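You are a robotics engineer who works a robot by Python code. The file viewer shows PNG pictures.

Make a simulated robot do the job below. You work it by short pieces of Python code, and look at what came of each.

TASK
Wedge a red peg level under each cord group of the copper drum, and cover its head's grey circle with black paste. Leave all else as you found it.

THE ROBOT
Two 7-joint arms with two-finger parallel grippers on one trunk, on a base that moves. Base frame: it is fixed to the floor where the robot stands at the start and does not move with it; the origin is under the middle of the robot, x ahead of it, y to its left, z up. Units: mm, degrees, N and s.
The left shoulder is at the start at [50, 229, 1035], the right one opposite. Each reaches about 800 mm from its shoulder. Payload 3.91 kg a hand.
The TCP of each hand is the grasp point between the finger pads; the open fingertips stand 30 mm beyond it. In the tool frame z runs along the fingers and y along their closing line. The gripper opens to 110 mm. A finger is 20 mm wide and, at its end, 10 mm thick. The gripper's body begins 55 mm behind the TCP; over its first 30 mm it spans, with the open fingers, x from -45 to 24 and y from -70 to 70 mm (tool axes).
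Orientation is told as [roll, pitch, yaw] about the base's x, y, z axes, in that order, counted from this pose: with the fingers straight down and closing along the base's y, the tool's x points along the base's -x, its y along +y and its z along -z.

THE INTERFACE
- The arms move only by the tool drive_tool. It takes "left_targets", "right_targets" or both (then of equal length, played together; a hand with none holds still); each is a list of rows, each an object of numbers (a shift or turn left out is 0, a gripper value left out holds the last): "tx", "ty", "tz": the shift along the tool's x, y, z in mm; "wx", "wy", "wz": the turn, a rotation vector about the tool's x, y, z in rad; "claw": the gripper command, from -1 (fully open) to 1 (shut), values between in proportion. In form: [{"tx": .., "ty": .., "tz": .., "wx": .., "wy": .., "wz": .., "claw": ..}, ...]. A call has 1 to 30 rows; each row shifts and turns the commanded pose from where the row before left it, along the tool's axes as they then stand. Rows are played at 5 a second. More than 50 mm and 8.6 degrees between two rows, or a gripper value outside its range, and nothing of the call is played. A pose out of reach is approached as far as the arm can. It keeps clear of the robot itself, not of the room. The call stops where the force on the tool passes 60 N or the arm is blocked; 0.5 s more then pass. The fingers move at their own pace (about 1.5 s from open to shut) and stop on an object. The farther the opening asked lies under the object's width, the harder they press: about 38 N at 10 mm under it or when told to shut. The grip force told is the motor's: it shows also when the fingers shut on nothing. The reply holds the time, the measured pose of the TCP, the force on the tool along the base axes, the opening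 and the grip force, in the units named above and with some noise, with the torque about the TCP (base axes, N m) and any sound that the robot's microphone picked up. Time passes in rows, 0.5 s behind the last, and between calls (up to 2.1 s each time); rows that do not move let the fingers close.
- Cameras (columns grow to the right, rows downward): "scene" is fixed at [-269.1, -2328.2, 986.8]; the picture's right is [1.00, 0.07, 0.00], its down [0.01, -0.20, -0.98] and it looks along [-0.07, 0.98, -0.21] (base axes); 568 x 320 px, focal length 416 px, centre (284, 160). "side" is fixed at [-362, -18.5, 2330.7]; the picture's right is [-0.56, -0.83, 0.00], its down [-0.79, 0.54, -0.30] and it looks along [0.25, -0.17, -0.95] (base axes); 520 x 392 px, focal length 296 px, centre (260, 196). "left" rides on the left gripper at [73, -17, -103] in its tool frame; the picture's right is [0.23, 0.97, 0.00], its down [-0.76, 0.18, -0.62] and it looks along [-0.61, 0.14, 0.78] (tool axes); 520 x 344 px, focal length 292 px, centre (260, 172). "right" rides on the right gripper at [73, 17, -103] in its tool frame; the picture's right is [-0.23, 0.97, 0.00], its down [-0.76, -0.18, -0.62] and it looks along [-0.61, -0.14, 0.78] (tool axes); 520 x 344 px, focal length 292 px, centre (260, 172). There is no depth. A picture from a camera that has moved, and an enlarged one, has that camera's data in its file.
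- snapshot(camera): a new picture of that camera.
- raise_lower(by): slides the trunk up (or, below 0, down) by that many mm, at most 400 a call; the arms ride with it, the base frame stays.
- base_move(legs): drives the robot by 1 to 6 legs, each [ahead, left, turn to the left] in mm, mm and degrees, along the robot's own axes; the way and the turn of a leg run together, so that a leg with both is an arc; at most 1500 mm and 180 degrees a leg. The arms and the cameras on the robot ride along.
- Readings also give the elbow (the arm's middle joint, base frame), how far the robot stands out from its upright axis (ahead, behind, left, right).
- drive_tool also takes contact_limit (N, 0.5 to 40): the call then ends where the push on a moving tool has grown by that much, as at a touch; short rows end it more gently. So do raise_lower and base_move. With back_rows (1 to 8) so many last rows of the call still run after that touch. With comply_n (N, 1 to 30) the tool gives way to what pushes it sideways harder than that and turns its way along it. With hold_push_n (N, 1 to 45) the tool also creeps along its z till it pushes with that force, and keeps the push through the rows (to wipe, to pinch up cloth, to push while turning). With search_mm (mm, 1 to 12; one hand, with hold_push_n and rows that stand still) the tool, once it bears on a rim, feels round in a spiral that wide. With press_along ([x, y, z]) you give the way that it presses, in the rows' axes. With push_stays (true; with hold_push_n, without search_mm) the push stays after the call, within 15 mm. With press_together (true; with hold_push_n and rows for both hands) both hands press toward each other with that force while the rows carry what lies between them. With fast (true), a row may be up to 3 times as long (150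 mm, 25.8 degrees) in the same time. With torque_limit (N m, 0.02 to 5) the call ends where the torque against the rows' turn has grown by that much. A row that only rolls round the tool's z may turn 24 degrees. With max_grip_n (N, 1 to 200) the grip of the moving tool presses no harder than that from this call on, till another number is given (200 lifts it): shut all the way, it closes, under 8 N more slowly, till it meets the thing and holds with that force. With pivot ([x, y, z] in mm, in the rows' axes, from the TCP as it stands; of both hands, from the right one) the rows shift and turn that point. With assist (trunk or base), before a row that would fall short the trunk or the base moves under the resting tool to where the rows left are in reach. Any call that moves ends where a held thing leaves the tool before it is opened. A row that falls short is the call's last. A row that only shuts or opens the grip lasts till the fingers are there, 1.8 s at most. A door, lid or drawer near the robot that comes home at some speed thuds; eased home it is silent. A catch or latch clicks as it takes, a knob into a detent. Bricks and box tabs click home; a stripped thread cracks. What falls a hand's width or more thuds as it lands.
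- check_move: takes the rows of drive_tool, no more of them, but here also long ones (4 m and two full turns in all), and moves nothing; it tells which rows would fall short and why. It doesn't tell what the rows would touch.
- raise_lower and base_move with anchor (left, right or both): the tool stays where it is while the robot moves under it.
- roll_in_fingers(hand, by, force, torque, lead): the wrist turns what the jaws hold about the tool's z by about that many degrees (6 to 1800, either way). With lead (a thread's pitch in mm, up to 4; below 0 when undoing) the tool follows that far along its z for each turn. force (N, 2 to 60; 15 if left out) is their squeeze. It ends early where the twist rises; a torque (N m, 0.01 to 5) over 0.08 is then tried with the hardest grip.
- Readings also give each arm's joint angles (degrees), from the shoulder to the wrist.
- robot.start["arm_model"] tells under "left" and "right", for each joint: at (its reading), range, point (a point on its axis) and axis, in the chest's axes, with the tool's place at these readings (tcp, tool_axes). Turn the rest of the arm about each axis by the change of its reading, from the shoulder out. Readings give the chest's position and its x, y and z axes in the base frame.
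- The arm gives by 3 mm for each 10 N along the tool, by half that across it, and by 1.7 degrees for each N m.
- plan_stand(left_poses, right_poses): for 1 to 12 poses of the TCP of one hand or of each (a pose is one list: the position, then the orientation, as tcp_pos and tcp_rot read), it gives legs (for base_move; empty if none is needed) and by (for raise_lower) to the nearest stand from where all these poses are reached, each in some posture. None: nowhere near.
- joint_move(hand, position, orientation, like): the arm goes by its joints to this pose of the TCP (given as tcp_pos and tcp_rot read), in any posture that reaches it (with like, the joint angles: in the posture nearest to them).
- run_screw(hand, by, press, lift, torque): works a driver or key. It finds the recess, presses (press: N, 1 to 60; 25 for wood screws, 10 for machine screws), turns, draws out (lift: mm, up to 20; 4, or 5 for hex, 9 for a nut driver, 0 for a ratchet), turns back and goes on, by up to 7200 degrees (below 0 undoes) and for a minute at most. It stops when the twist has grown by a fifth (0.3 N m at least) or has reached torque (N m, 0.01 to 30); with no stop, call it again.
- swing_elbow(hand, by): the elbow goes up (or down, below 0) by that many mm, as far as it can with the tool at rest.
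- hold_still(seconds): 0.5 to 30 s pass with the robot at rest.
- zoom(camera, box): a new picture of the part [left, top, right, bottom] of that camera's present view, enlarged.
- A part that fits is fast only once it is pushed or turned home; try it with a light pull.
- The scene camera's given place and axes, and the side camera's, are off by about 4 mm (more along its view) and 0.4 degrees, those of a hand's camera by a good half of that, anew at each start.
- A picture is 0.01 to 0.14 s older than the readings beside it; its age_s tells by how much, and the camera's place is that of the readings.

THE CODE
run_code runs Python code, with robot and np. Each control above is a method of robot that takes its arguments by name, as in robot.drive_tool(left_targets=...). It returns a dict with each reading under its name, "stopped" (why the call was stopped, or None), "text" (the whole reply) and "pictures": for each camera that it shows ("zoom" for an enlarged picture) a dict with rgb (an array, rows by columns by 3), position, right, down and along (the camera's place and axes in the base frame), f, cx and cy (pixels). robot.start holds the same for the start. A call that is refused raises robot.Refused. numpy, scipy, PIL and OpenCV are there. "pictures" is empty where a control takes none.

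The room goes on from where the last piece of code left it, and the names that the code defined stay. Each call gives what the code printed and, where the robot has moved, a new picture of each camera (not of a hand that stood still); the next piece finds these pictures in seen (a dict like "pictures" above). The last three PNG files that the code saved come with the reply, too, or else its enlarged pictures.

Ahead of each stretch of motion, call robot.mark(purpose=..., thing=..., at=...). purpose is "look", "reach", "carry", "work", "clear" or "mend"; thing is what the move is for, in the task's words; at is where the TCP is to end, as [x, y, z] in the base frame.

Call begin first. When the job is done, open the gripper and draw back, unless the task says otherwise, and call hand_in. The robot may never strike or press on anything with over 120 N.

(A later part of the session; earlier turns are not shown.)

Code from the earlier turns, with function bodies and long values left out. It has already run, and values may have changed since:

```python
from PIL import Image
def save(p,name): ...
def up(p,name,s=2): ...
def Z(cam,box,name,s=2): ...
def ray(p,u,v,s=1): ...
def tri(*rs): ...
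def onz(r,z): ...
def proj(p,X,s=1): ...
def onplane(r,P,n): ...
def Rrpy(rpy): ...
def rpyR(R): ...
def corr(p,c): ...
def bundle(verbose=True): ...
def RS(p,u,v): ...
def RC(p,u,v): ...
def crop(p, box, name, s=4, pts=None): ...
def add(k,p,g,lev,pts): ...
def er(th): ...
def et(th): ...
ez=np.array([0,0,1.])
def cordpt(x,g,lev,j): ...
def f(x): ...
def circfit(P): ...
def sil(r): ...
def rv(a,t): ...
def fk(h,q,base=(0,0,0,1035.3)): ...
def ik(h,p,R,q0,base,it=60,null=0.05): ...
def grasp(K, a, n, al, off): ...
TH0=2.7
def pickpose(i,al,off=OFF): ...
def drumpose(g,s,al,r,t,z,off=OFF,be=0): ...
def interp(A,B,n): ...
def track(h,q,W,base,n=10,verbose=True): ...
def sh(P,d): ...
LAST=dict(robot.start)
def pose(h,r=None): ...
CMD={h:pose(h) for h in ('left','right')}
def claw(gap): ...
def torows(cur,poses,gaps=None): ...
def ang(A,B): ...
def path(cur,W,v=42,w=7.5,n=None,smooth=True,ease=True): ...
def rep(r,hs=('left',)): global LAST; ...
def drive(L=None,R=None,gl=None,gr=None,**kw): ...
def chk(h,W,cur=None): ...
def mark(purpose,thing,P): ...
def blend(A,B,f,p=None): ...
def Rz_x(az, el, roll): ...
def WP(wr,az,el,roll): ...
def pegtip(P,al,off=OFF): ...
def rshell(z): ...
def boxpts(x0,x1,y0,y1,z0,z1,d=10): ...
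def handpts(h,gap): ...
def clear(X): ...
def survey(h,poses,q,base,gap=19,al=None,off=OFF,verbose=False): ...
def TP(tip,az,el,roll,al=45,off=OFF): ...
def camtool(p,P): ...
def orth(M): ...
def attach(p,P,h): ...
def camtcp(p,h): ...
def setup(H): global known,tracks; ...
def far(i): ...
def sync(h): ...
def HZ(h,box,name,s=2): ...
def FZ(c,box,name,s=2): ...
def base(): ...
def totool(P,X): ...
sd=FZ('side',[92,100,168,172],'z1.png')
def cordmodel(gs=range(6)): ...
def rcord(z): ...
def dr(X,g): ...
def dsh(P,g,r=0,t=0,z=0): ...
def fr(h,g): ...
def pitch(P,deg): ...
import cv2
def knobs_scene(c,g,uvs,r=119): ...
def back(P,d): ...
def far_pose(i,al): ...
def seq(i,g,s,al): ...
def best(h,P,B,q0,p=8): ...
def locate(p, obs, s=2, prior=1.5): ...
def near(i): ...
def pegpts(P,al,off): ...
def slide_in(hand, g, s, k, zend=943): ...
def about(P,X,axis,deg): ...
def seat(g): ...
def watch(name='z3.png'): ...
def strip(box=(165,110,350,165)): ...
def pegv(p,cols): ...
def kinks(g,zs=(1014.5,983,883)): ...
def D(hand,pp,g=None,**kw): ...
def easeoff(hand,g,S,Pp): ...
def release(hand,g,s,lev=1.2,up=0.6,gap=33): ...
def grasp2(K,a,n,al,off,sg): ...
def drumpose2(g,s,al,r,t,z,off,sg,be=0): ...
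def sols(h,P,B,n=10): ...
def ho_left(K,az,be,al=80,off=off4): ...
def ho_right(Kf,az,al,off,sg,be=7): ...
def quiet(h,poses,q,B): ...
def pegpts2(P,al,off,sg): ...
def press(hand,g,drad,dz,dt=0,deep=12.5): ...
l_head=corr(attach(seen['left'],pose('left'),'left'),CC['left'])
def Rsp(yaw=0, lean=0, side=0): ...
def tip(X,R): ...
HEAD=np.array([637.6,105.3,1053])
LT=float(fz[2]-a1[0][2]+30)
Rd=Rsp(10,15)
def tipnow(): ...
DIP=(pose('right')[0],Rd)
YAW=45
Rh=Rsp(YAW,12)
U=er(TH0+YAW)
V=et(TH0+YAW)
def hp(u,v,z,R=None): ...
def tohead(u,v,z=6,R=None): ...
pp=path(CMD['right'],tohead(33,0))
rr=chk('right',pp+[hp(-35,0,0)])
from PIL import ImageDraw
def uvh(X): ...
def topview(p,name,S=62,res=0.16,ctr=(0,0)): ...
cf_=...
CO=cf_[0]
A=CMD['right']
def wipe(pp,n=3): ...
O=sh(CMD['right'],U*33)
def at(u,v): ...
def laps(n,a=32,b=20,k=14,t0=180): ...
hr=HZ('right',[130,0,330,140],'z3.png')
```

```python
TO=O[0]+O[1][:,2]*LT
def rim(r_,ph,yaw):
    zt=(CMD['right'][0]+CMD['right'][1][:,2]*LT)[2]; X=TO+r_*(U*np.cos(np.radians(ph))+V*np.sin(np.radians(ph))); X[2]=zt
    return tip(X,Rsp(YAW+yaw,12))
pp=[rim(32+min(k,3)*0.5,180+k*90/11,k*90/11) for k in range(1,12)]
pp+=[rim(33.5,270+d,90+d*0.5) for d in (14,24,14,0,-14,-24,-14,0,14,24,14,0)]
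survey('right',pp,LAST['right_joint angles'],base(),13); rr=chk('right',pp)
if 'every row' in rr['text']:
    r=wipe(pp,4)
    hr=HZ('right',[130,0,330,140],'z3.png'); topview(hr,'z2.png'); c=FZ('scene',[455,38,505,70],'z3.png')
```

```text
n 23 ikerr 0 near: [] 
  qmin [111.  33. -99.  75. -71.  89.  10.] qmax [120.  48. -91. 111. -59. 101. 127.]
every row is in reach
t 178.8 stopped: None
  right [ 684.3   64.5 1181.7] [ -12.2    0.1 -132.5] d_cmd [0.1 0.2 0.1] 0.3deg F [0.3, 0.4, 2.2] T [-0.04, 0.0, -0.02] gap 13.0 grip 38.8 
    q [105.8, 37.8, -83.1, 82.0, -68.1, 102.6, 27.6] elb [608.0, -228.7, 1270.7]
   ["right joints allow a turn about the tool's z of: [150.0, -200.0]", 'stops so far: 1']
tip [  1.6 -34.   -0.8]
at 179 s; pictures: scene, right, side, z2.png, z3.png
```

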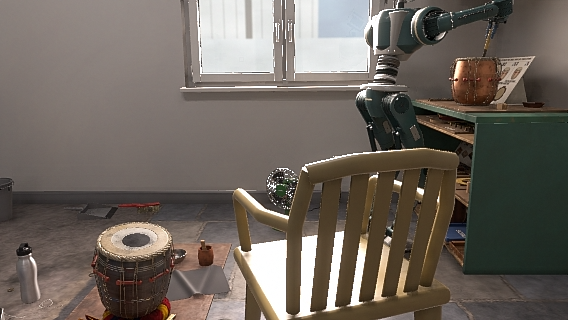

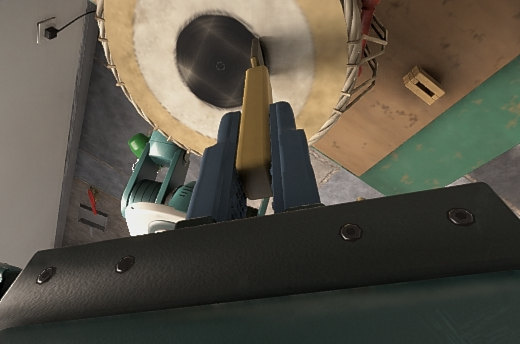

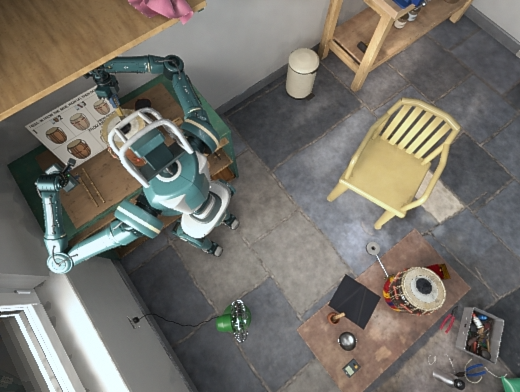

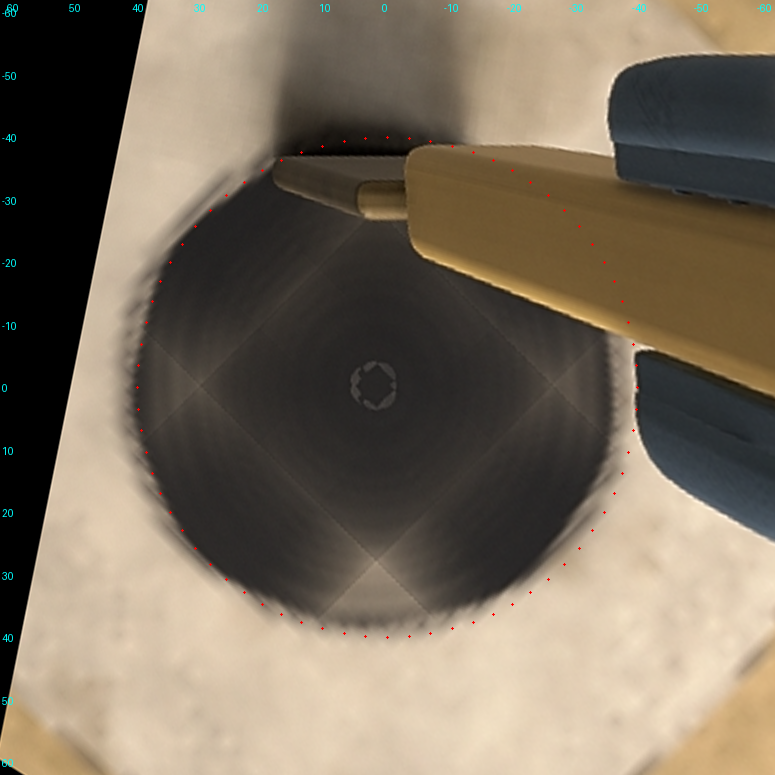

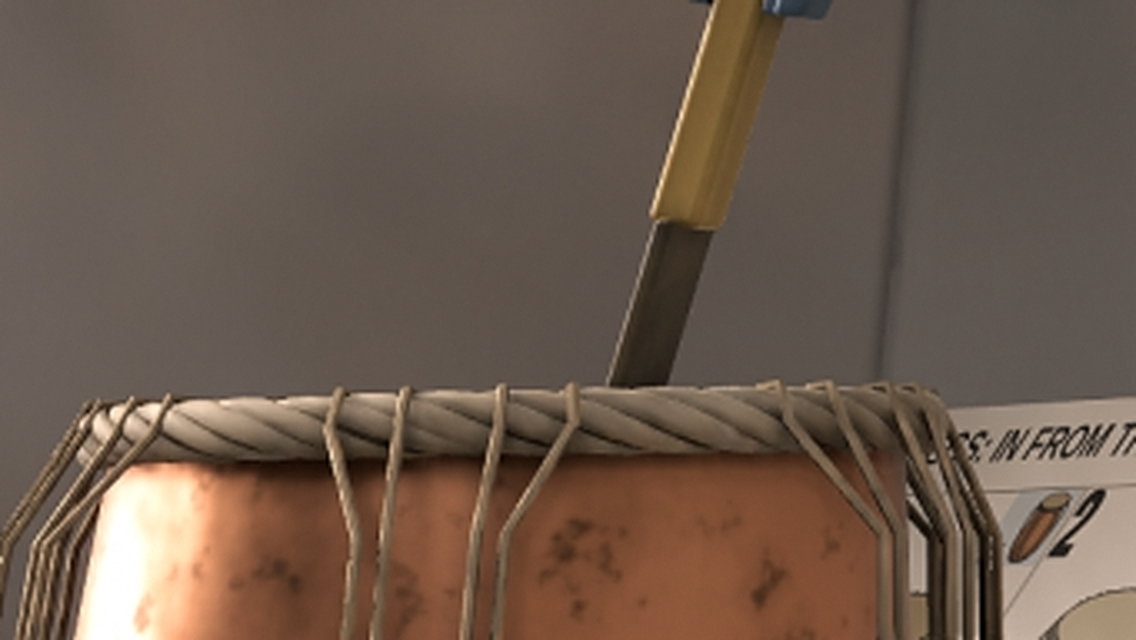

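```python
pp=[rim(r_,90,90) for r_ in (-26,-12,4,20,30)]+[rim(33,90+d,90+d*0.5) for d in (12,24,14,0,-14,-24,-14,0,14,24,14,0,-14,-24)]
pp+=[rim(33,66-k*11,78-k*8) for k in range(1,7)]
survey('right',pp,LAST['right_joint angles'],base(),13); rr=chk('right',pp)
print(max(np.linalg.norm((p+R[:,2]*LT+s*16*R[:,0]-TO)[:2]) for p,R in pp for s in (1,-1)))
pp=pp[:-6]+[rim(33,66-k*6.6,78-k*7.8) for k in range(1,11)]
print(max(np.linalg.norm((p+R[:,2]*LT+s*16*R[:,0]-TO)[:2]) for p,R in pp for s in (1,-1)),len(pp)); rr=chk('right',pp)
if 'every row' in rr['text']:
    r=wipe(pp,4)
    hr=HZ('right',[190,0,390,140],'z1.png'); topview(hr,'z2.png'); c=FZ('scene',[455,38,505,70],'z3.png')
```

```text
n 25 ikerr 0 near: [] 
  qmin [ 107.   33. -104.   83.  -67.   82.   23.] qmax [123.  38. -84.  94. -59. 102.  94.]
every row is in reach
43.27817001676488
39.55445291624648 29
every row is in reach
t 185.0 stopped: None
  right [ 641.6  109.3 1181.7] [-12.5  -0.4 137.4] d_cmd [-1.1 -0.1  0. ] 0.7deg F [-0.3, 0.5, 3.2] T [0.14, 0.01, 0.02] gap 13.0 grip 38.2 
    q [113.6, 34.5, -90.1, 97.6, -76.9, 91.0, 132.4] elb [598.0, -216.4, 1308.1]
   ["right joints allow a turn about the tool's z of: [40.0, -300.0]", 'stops so far: 1']
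tip [34.3  0.5 -0.7]
at 185 s; pictures: scene, right, side, z1.png, z2.png, z3.png
```

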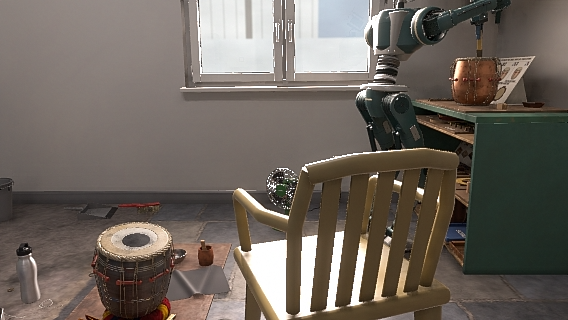

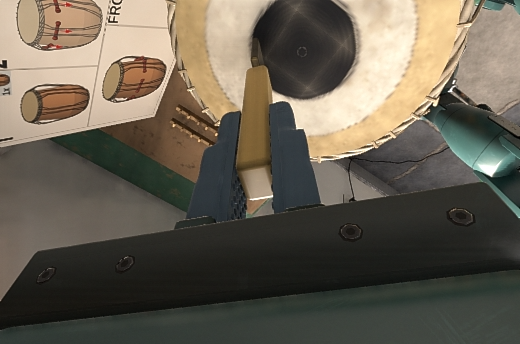

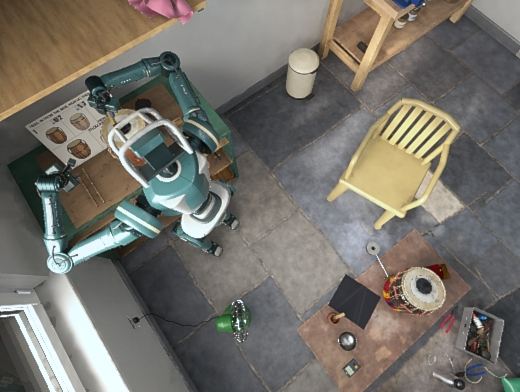

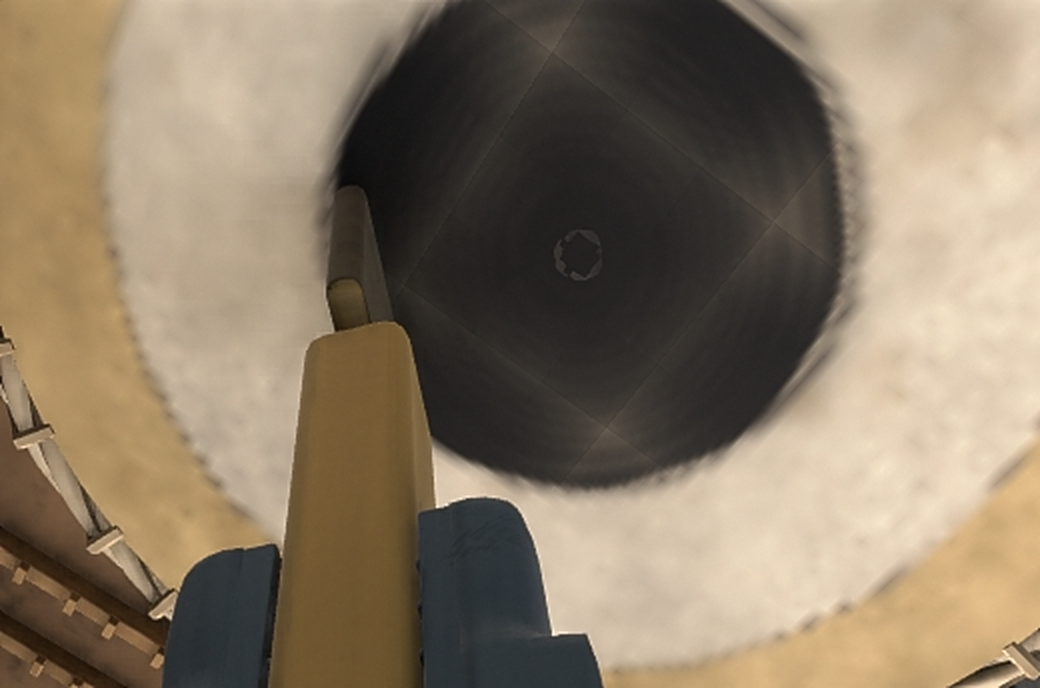

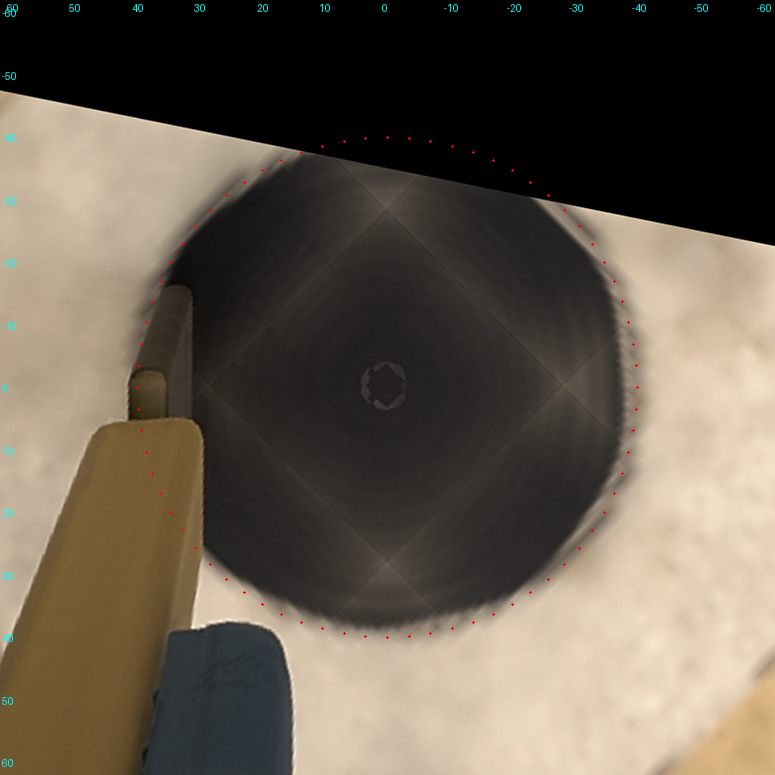

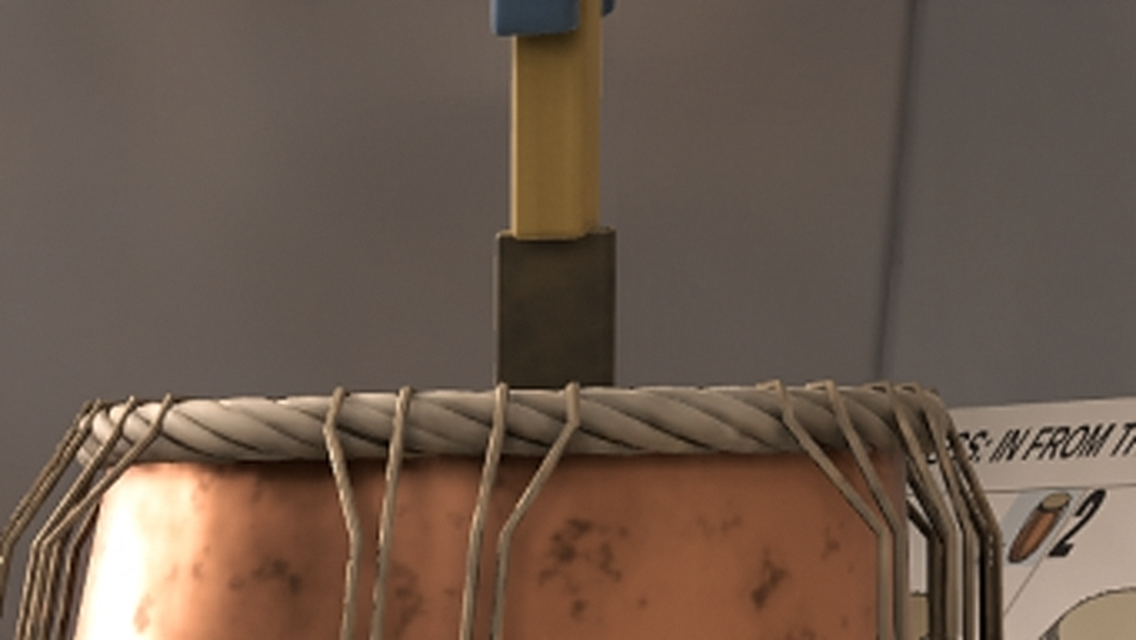

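```python
def shade(p,ctr=(0,0)):
    def g(u,v,rad=1.5):
        a,b=np.meshgrid(np.linspace(-rad,rad,7),np.linspace(-rad,rad,7)); uv=proj(p,(HEAD+(a[...,None]+u+ctr[0])*U+(b[...,None]+v+ctr[1])*V).reshape(-1,3)).astype(np.float32)-0.5
        return round(float(cv2.remap(p['rgb'],uv[None,:,0],uv[None,:,1],cv2.INTER_LINEAR).mean()))
    print('centre',g(8,0),g(-8,0),'inner by corner',[g(24*np.cos(t),24*np.sin(t)) for t in np.radians([0,90,180,270])],'corner',[g(32*np.cos(t),32*np.sin(t)) for t in np.radians([0,90,180,270])],'sides',[g(30*np.cos(t),30*np.sin(t)) for t in np.radians([45,135,225,315])],'white',g(-50,10))
shade(hr); hr_a=hr
q=dict(hr); q['rgb']=np.clip(hr['rgb'].astype(float)*3-50,0,255).astype(np.uint8); topview(q,'z1.png');
s_=FZ('side',[95,98,155,143],'z3.png')
```

```text
centre 33 36 inner by corner [37, 56, 56, 50] corner [48, 69, 74, 70] sides [36, 41, 36, 26] white 198
at 185 s; pictures: z1.png, z3.png
```

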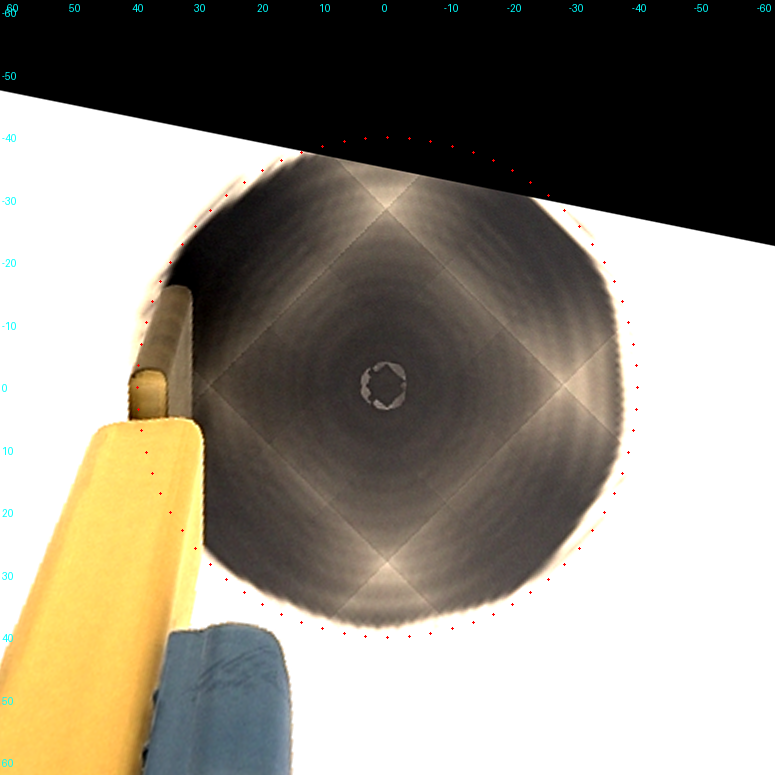

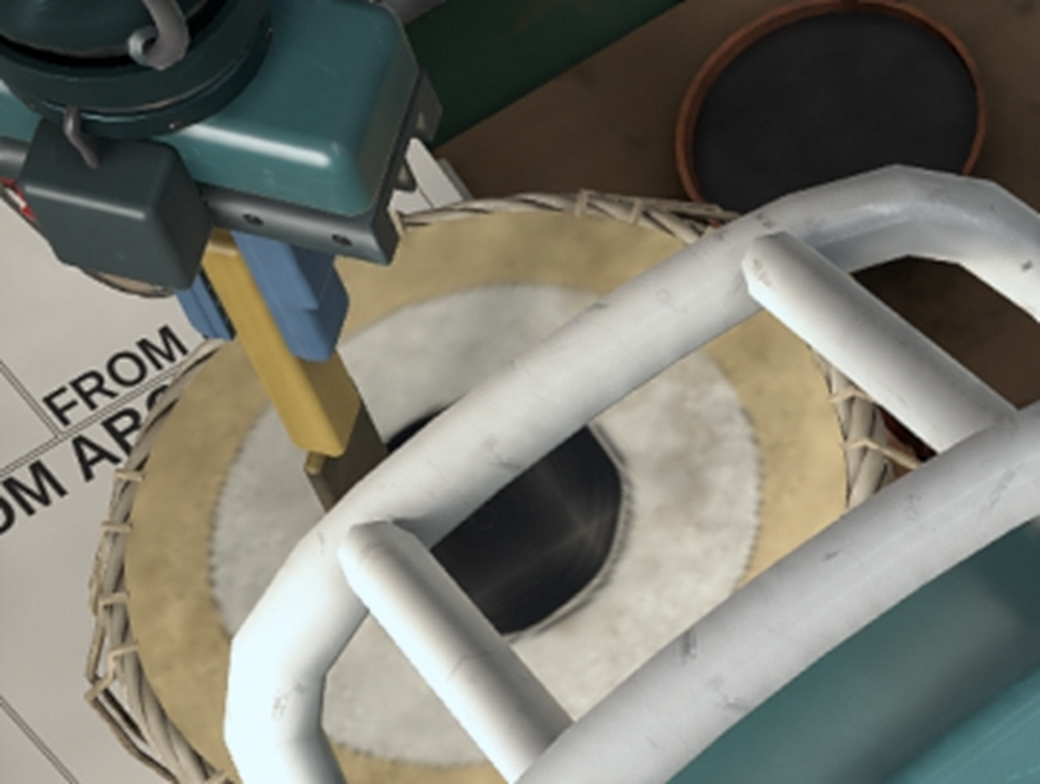

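```python
import inspect
print(pose('right'), CMD['right'], tipnow())
r=robot.snapshot(camera='right')
from PIL import Image
Image.fromarray(r['pictures']['right']['rgb']).resize((1040,688)).save('a.png')
r=robot.snapshot(camera='side')
Image.fromarray(r['pictures']['side']['rgb']).resize((1040,784)).save('b.png')
r=robot.snapshot(camera='scene')
Image.fromarray(r['pictures']['scene']['rgb']).resize((1136,640)).save('c.png')
```

```text
(array([ 641.6,  109.3, 1181.7]), array([[ 0.7, -0.7,  0.1],
       [-0.7, -0.7,  0.2],
       [-0. , -0.2, -1. ]])) (array([ 642.7,  109.4, 1181.7]), array([[ 0.7, -0.7,  0.1],
       [-0.7, -0.7,  0.2],
       [ 0. , -0.2, -1. ]])) [ 660.3  131.  1052.3]
at 185 s; pictures: a.png, b.png, c.png
```

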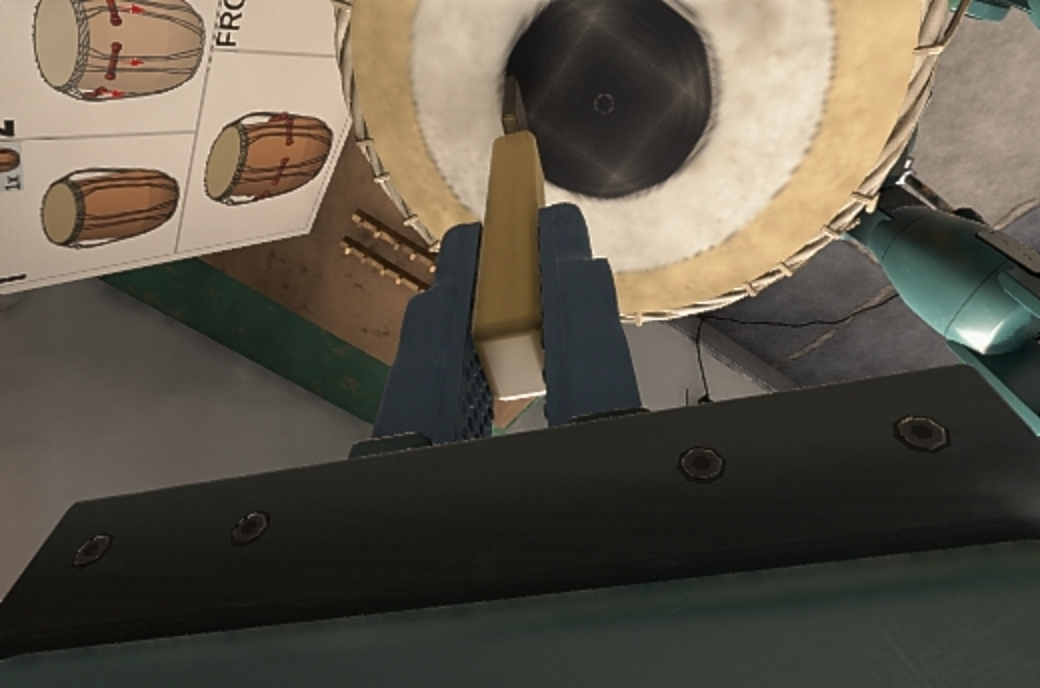

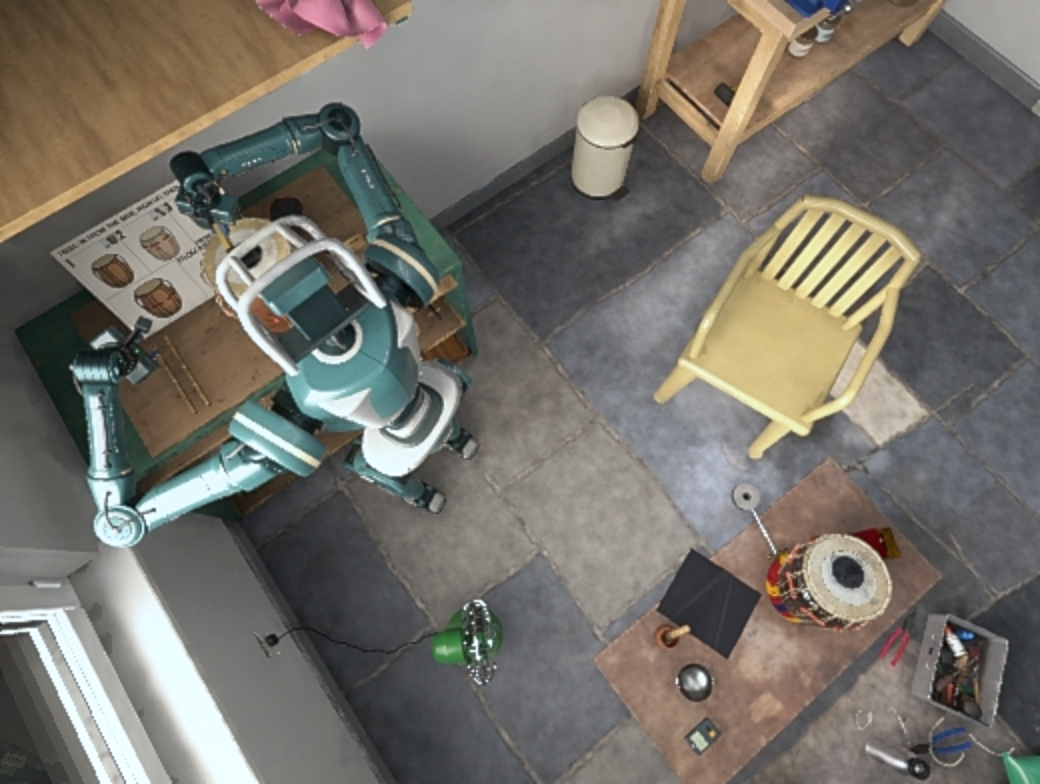

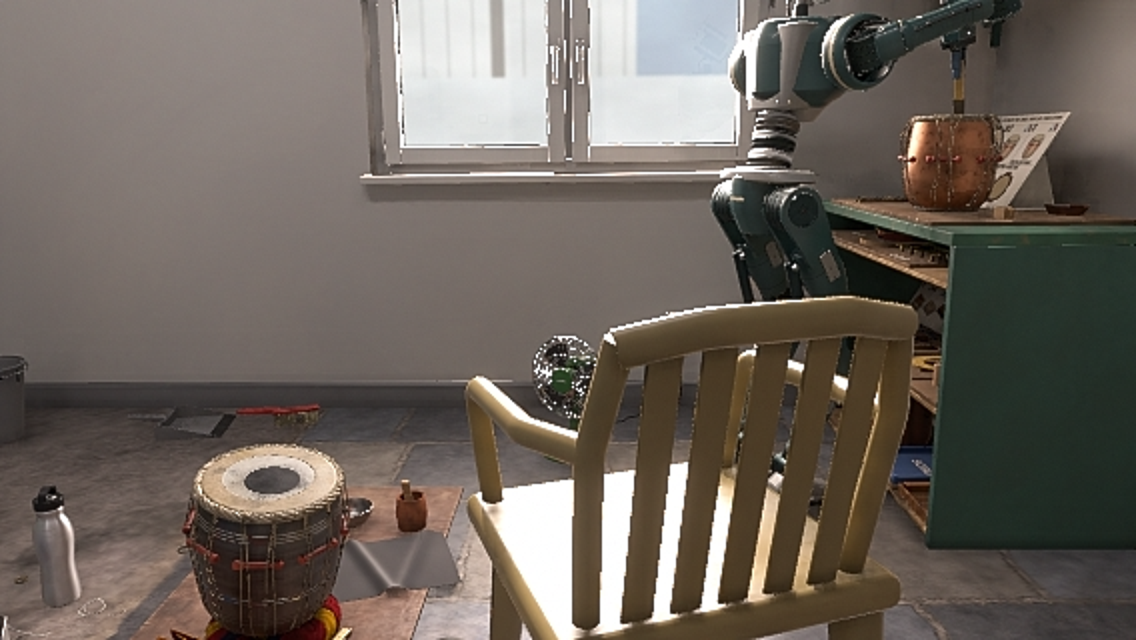

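```python
hr=HZ('right',[230,0,380,120],'a.png')
topview(hr,'b.png'); shade(hr)
s_=FZ('side',[20,85,125,175],'c.png')
```

```text
centre 31 34 inner by corner [35, 54, 53, 48] corner [46, 67, 71, 68] sides [34, 39, 34, 25] white 191
at 185 s; pictures: a.png, b.png, c.png
```

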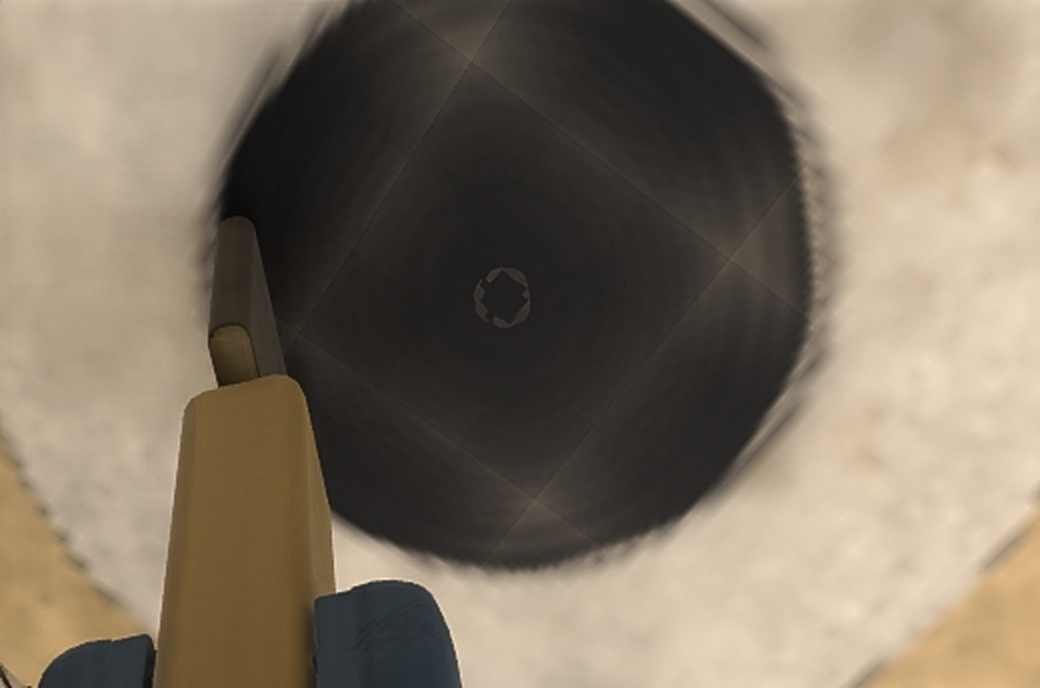

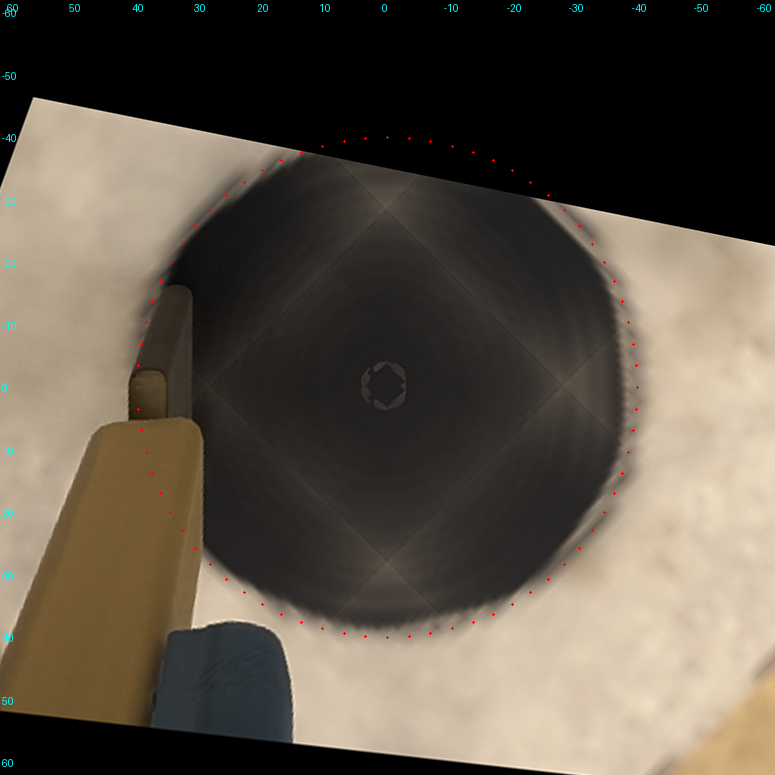

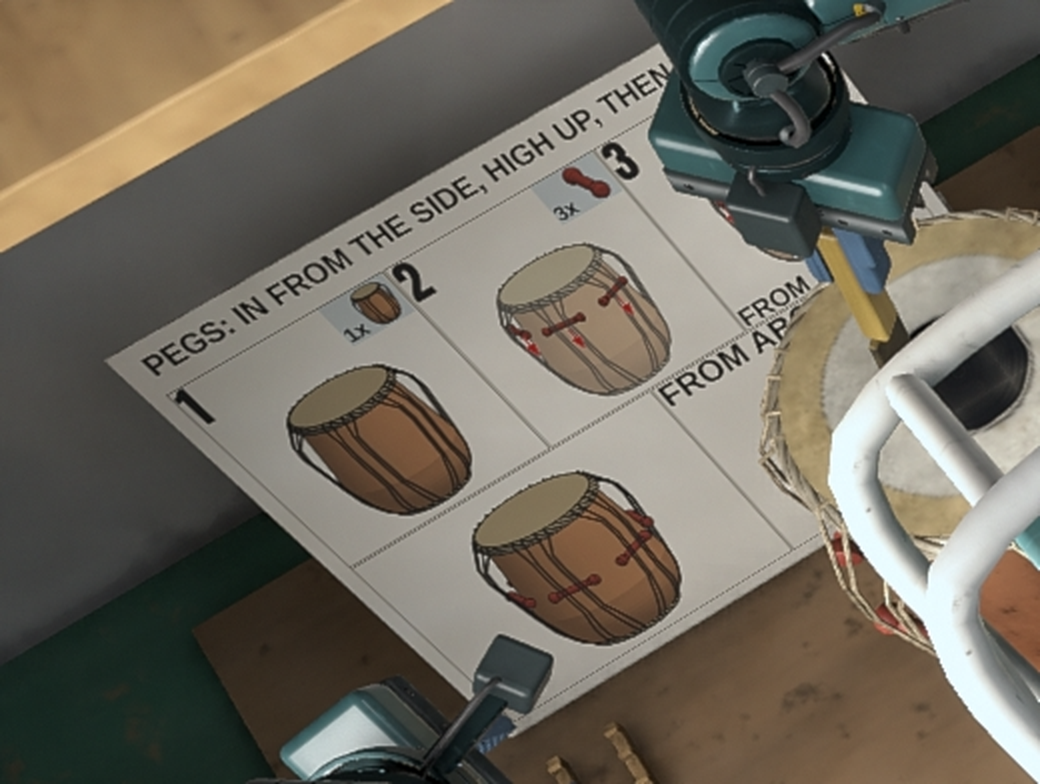

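```python
def gq(p,u,v,rad=0.6):
    a,b=np.meshgrid(np.linspace(-rad,rad,7),np.linspace(-rad,rad,7)); uv=proj(p,(HEAD+(a[...,None]+u)*U+(b[...,None]+v)*V).reshape(-1,3)).astype(np.float32)-0.5
    return round(float(cv2.remap(p['rgb'],uv[None,:,0],uv[None,:,1],cv2.INTER_LINEAR).mean()),1)
for nm,c in (('180',(62-566*.16,385*.16-62)),('90',(62-387*.16,565*.16-62)),('270',(62-386*.16,209*.16-62))):
    c=np.array(c); e=c/np.linalg.norm(c); t=np.array([-e[1],e[0]])
    for d in (2,3.5):
        print(nm,d,'out',gq(hr,*(c+e*d)),'in',gq(hr,*(c-e*d)),'sides',gq(hr,*(c+t*d)),gq(hr,*(c-t*d)))
    # step over the cell border, 4 mm out along each diagonal
    for s in (1,-1):
        dg=(e+s*t)/2**.5; nn=(e-s*t)/2**.5
        print('   border',[ (gq(hr,*(c+dg*k+nn*1.0),0.3),gq(hr,*(c+dg*k-nn*1.0),0.3)) for k in (3,5,7)])
rgb,_,_=topview(hr,'b.png')
Image.fromarray(np.clip((rgb.astype(float)-20)*4,0,255).astype(np.uint8)).save('b.png')
```

```text
180 2 out 76.6 in 65.4 sides 68.0 66.3
180 3.5 out 70.6 in 57.7 sides 60.9 60.4
   border [(74.8, 67.3), (65.3, 65.9), (64.9, 58.8)]
   border [(75.8, 67.2), (67.6, 67.8), (66.8, 59.8)]
90 2 out 74.4 in 65.3 sides 71.6 71.1
90 3.5 out 65.7 in 57.2 sides 65.2 63.5
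   border [(70.3, 69.0), (63.8, 62.7), (66.6, 59.8)]
   border [(70.3, 65.4), (61.4, 60.9), (63.4, 55.6)]
270 2 out 75.1 in 57.5 sides 67.5 67.5
270 3.5 out 68.4 in 51.0 sides 60.7 62.0
   border [(71.8, 65.3), (61.8, 59.8), (60.0, 50.8)]
   border [(72.8, 65.7), (63.5, 62.4), (40.7, 54.0)]
at 185 s; pictures: b.png
```

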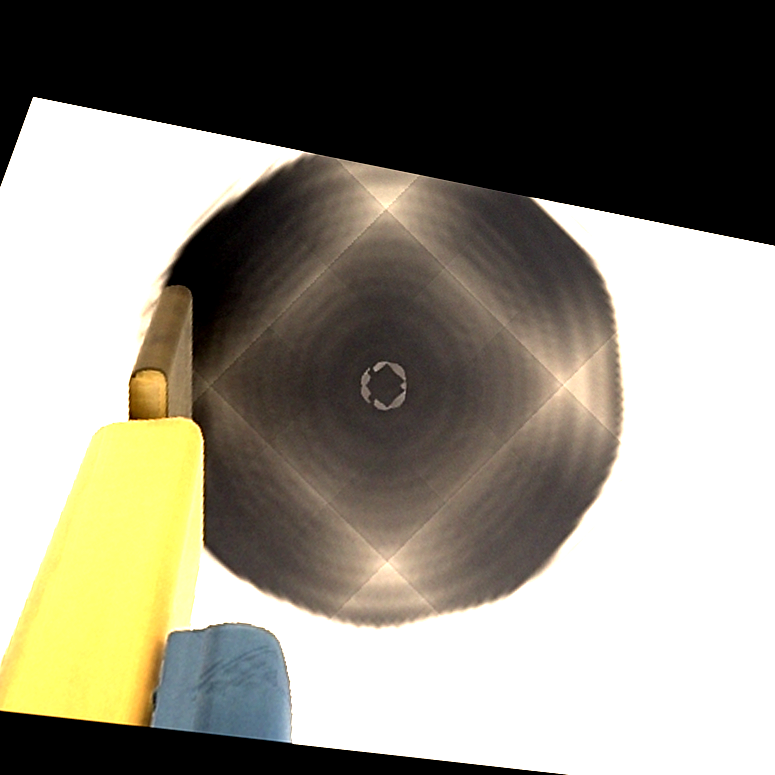

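```python
pp=[rim(r_,0,0) for r_ in (26,12,-4,-20,-30)]+[rim(33.5,180+d,d*0.5) for d in (12,22,12,0,-12,-22,-12,0)]
print(chk('right',pp)['text'][:200])
mark('work','black paste on the grey circle',pp[-1])
r=wipe(pp,4)
hr=HZ('right',[150,0,330,130],'a.png')
rgb,_,_=topview(hr,'b.png'); shade(hr)
Image.fromarray(np.clip((rgb.astype(float)-20)*4,0,255).astype(np.uint8)).save('c.png')
```

```text
every row is in reach
every row is in reach
t 188.1 stopped: None
  right [ 596.4   59.9 1180.9] [-12.3  -0.1 137.3] d_cmd [-1.5 -0.3 -0.8] 0.5deg F [0.3, 0.6, 4.8] T [0.14, -0.08, -0.01] gap 13.0 grip 38.3 
    q [115.1, 43.3, -87.1, 112.6, -74.4, 93.0, 139.3] elb [592.5, -261.6, 1298.5]
   ["right joints allow a turn about the tool's z of: [30.0, -310.0]", 'stops so far: 1']
tip [-33.1  -0.1  -1.6]
centre 28 28 inner by corner [48, 54, 41, 45] corner [63, 61, 65, 69] sides [30, 83, 31, 28] white 173
at 188 s; pictures: scene, right, side, a.png, b.png, c.png
```

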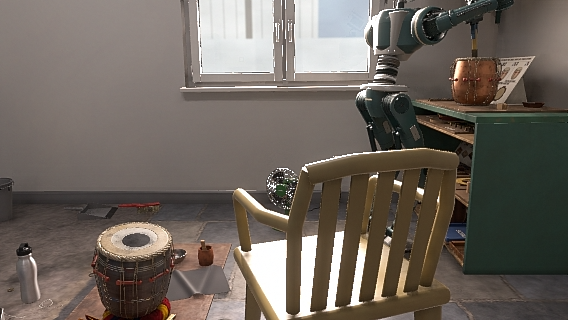

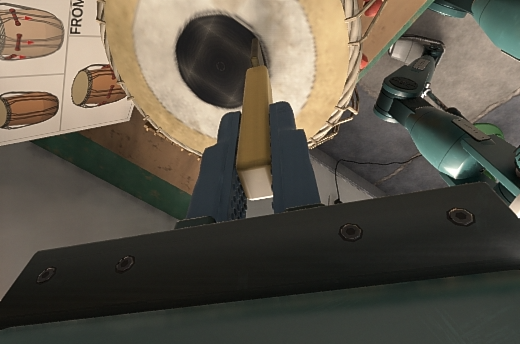

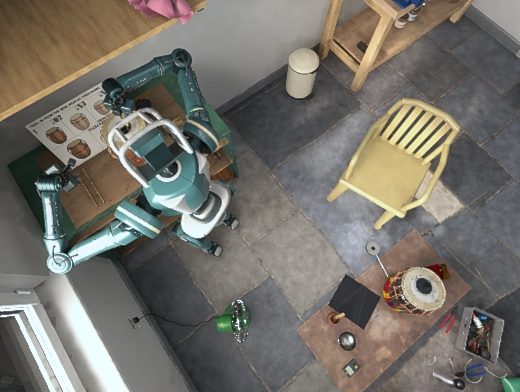

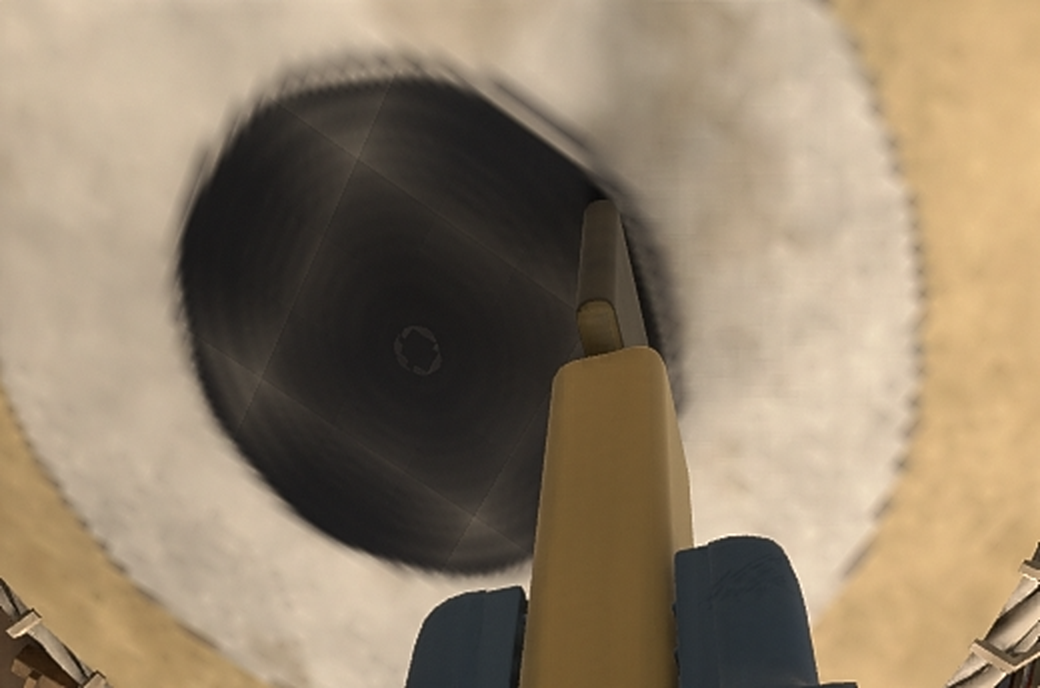

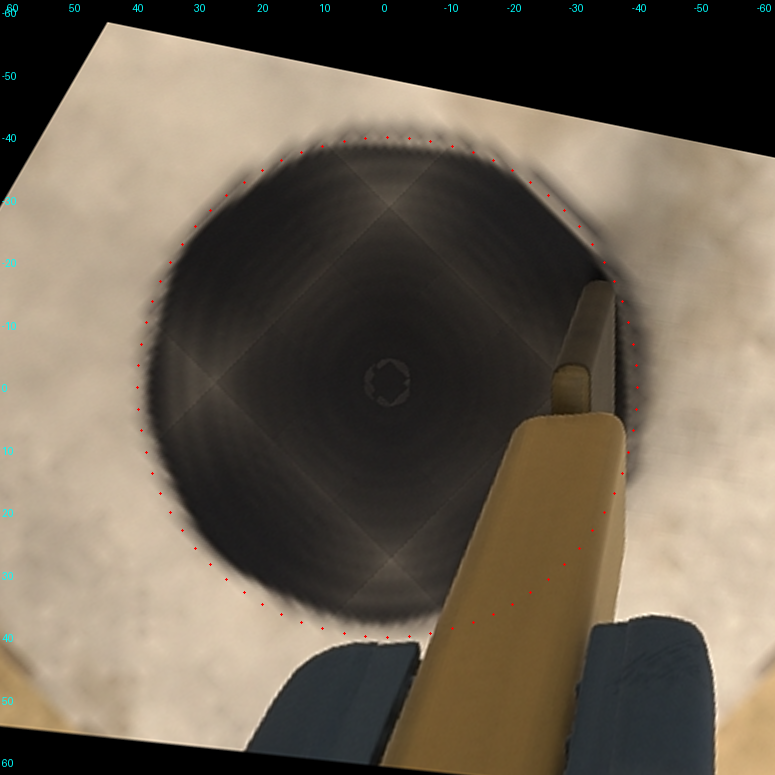

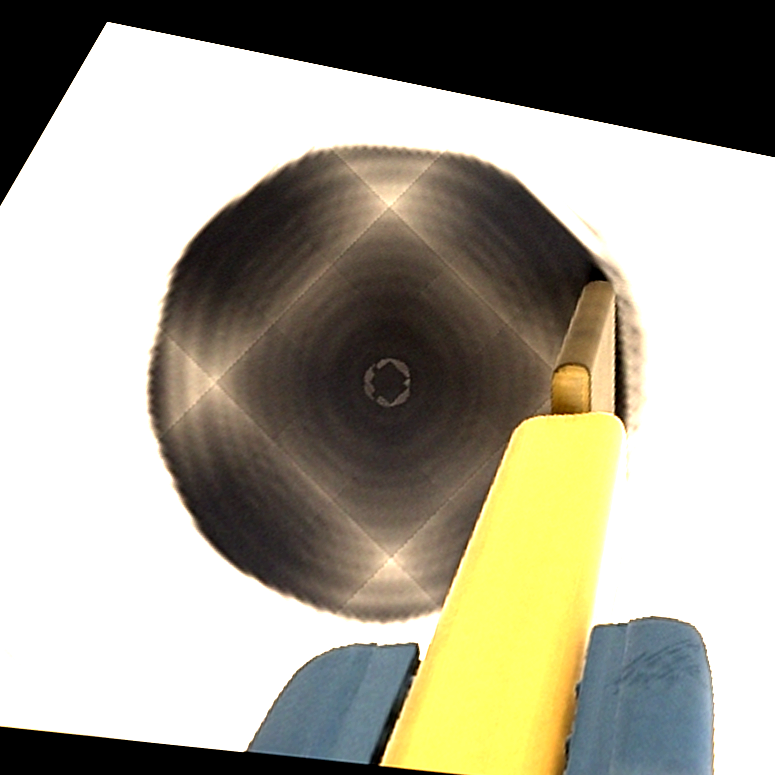

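```python
for k,v in list(globals().items()):
    if isinstance(v,dict) and 'rgb' in v:
        try:
            uv=proj(v,HEAD[None])[0]; h_,w_=v['rgb'].shape[:2]
            print(k, v['rgb'].shape, np.round(v['position']), np.round(uv), 'IN' if 0<uv[0]<w_ and 0<uv[1]<h_ else '')
        except Exception as e: print(k,'err',e)
import os,glob
print(sorted(glob.glob('*.png'),key=os.path.getmtime))
```

```text
z1 (392, 520, 3) [-362.  -18. 2331.] [484. 178.] IN
z2 (320, 568, 3) [ -269. -2328.   987.] [231.  62.] IN
z3 (320, 568, 3) [ -269. -2328.   987.] [95. 56.] IN
zs_peg (392, 520, 3) [-362.  -18. 2331.] [ 518. -240.] 
zs_drum (392, 520, 3) [-362.  -18. 2331.] [226. 144.] IN
zs_tool (392, 520, 3) [-362.  -18. 2331.] [  1. 295.] IN
zc_drum (320, 568, 3) [ -269. -2328.   987.] [231.  62.] IN
zc_tool (320, 568, 3) [ -269. -2328.   987.] [95. 56.] IN
zl (344, 520, 3) [ 402.   59. 1109.] [256. 577.] 
zl2 (344, 520, 3) [ 402.   59. 1109.] [-105.  673.] 
zc_peg (320, 568, 3) [ -269. -2328.   987.] [ 731. -261.] 
za (320, 568, 3) [ -269. -2328.   987.] [162.  96.] IN
zb (320, 568, 3) [ -269. -2328.   987.] [391.  46.] IN
zc_f (320, 568, 3) [ -269. -2328.   987.] [504. 195.] IN
zs_r (392, 520, 3) [-362.  -18. 2331.] [-391.  224.] 
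zc_b (320, 568, 3) [ -269. -2328.   987.] [426. -31.] 
zs_b (392, 520, 3) [-362.  -18. 2331.] [ 36. -33.] 
zs_l (392, 520, 3) [-362.  -18. 2331.] [ 38. -34.] 
zs_all (392, 520, 3) [-362.  -18. 2331.] [220. 136.] IN
zr1 (344, 520, 3) [ 257. -236. 1197.] [2813.  978.] 
zr2 (344, 520, 3) [ 257. -236. 1197.] [1683. 1199.] 
zl3 (344, 520, 3) [ 402.   59. 1109.] [ 848. 1969.] 
zs_c (392, 520, 3) [-362.  -18. 2331.] [ 32. 186.] IN
zs_c2 (392, 520, 3) [-362.  -18. 2331.] [336. 100.] IN
zb2 (320, 568, 3) [ -269. -2328.   987.] [450.  18.] IN
h (344, 520, 3) [727. 439. 975.] [-123.  982.] 
q (344, 520, 3) [ 669.   31. 1278.] [292. 129.] IN
h1 (344, 520, 3) [511. 520. 994.] [ 1076. 13008.] 
h1f (344, 520, 3) [511. 520. 994.] [ 630. 6051.] 
c1 (320, 568, 3) [ -269. -2328.   987.] [735. -88.] 
s1 (392, 520, 3) [-362.  -18. 2331.] [ 536. -275.] 
s_ (392, 520, 3) [-367.  -16. 2335.] [481. 187.] IN
hg (344, 520, 3) [727. 439. 945.] [-219.  885.] 
sd (392, 520, 3) [-367.  -16. 2335.] [223. 152.] IN
cd (320, 568, 3) [ -267. -2324.   989.] [295.  34.] IN
c_prev (320, 568, 3) [ -267. -2324.   989.] [302. -65.] 
s_prev (392, 520, 3) [-367.  -16. 2335.] [ 34. 125.] IN
h_prev (344, 520, 3) [452. -91. 945.] [  4. 156.] IN
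zz (392, 520, 3) [-367.  -16. 2335.] [636.  25.] 
r_sp (344, 520, 3) [ 398. -166. 1297.] [1280.  230.] 
r_all (344, 520, 3) [ 398. -166. 1297.] [572. 155.] 
r_sp2 (344, 520, 3) [ 399. -166. 1361.] [801. 119.] 
c2 (320, 568, 3) [ -267. -2324.   989.] [302. -65.] 
cg (320, 568, 3) [ -267. -2324.   989.] [ 713. -111.] 
cb (320, 568, 3) [ -267. -2324.   989.] [412. -57.] 
sb (392, 520, 3) [-367.  -16. 2335.] [-100. -243.] 
r_shelf (344, 520, 3) [ 522. -149. 1185.] [138.  71.] IN
hr (344, 520, 3) [ 624.  -18. 1277.] [210. 178.] IN
l_head (344, 520, 3) [ 598.   83. 1263.] [405. 119.] IN
cs (320, 568, 3) [ -267. -2324.   989.] [277. 185.] IN
rn (344, 520, 3) [756. -88. 953.] [ 504. -213.] 
r_dish (344, 520, 3) [ 670. -225. 1089.] [380. 461.] 
hg_sp (344, 520, 3) [ 673. -225. 1026.] [ 548. 1226.] 
cg_sp (320, 568, 3) [ -267. -2324.   989.] [127.  16.] IN
hr_out (344, 520, 3) [ 672. -224. 1078.] [487. 974.] 
c_out (320, 568, 3) [ -267. -2324.   989.] [ -45. -148.] 
s_out (392, 520, 3) [-367.  -16. 2335.] [-107.  336.] 
hr_a (344, 520, 3) [ 669.   31. 1278.] [292. 129.] IN
['z2.png', 'z1.png', 'z3.png', 'a.png', 'b.png', 'c.png']
at 188 s; pictures: none, as the robot has not moved
```

```python
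ims=[]
for p in (l_head,sd,hr_a,hr):
    topview(p,'t.png',res=0.24); ims.append(np.array(Image.open('t.png')))
Image.fromarray(np.vstack([np.hstack(ims[:2]),np.hstack(ims[2:])])).save('a.png')
os.remove('t.png')
```

```text
at 188 s; pictures: a.png
```

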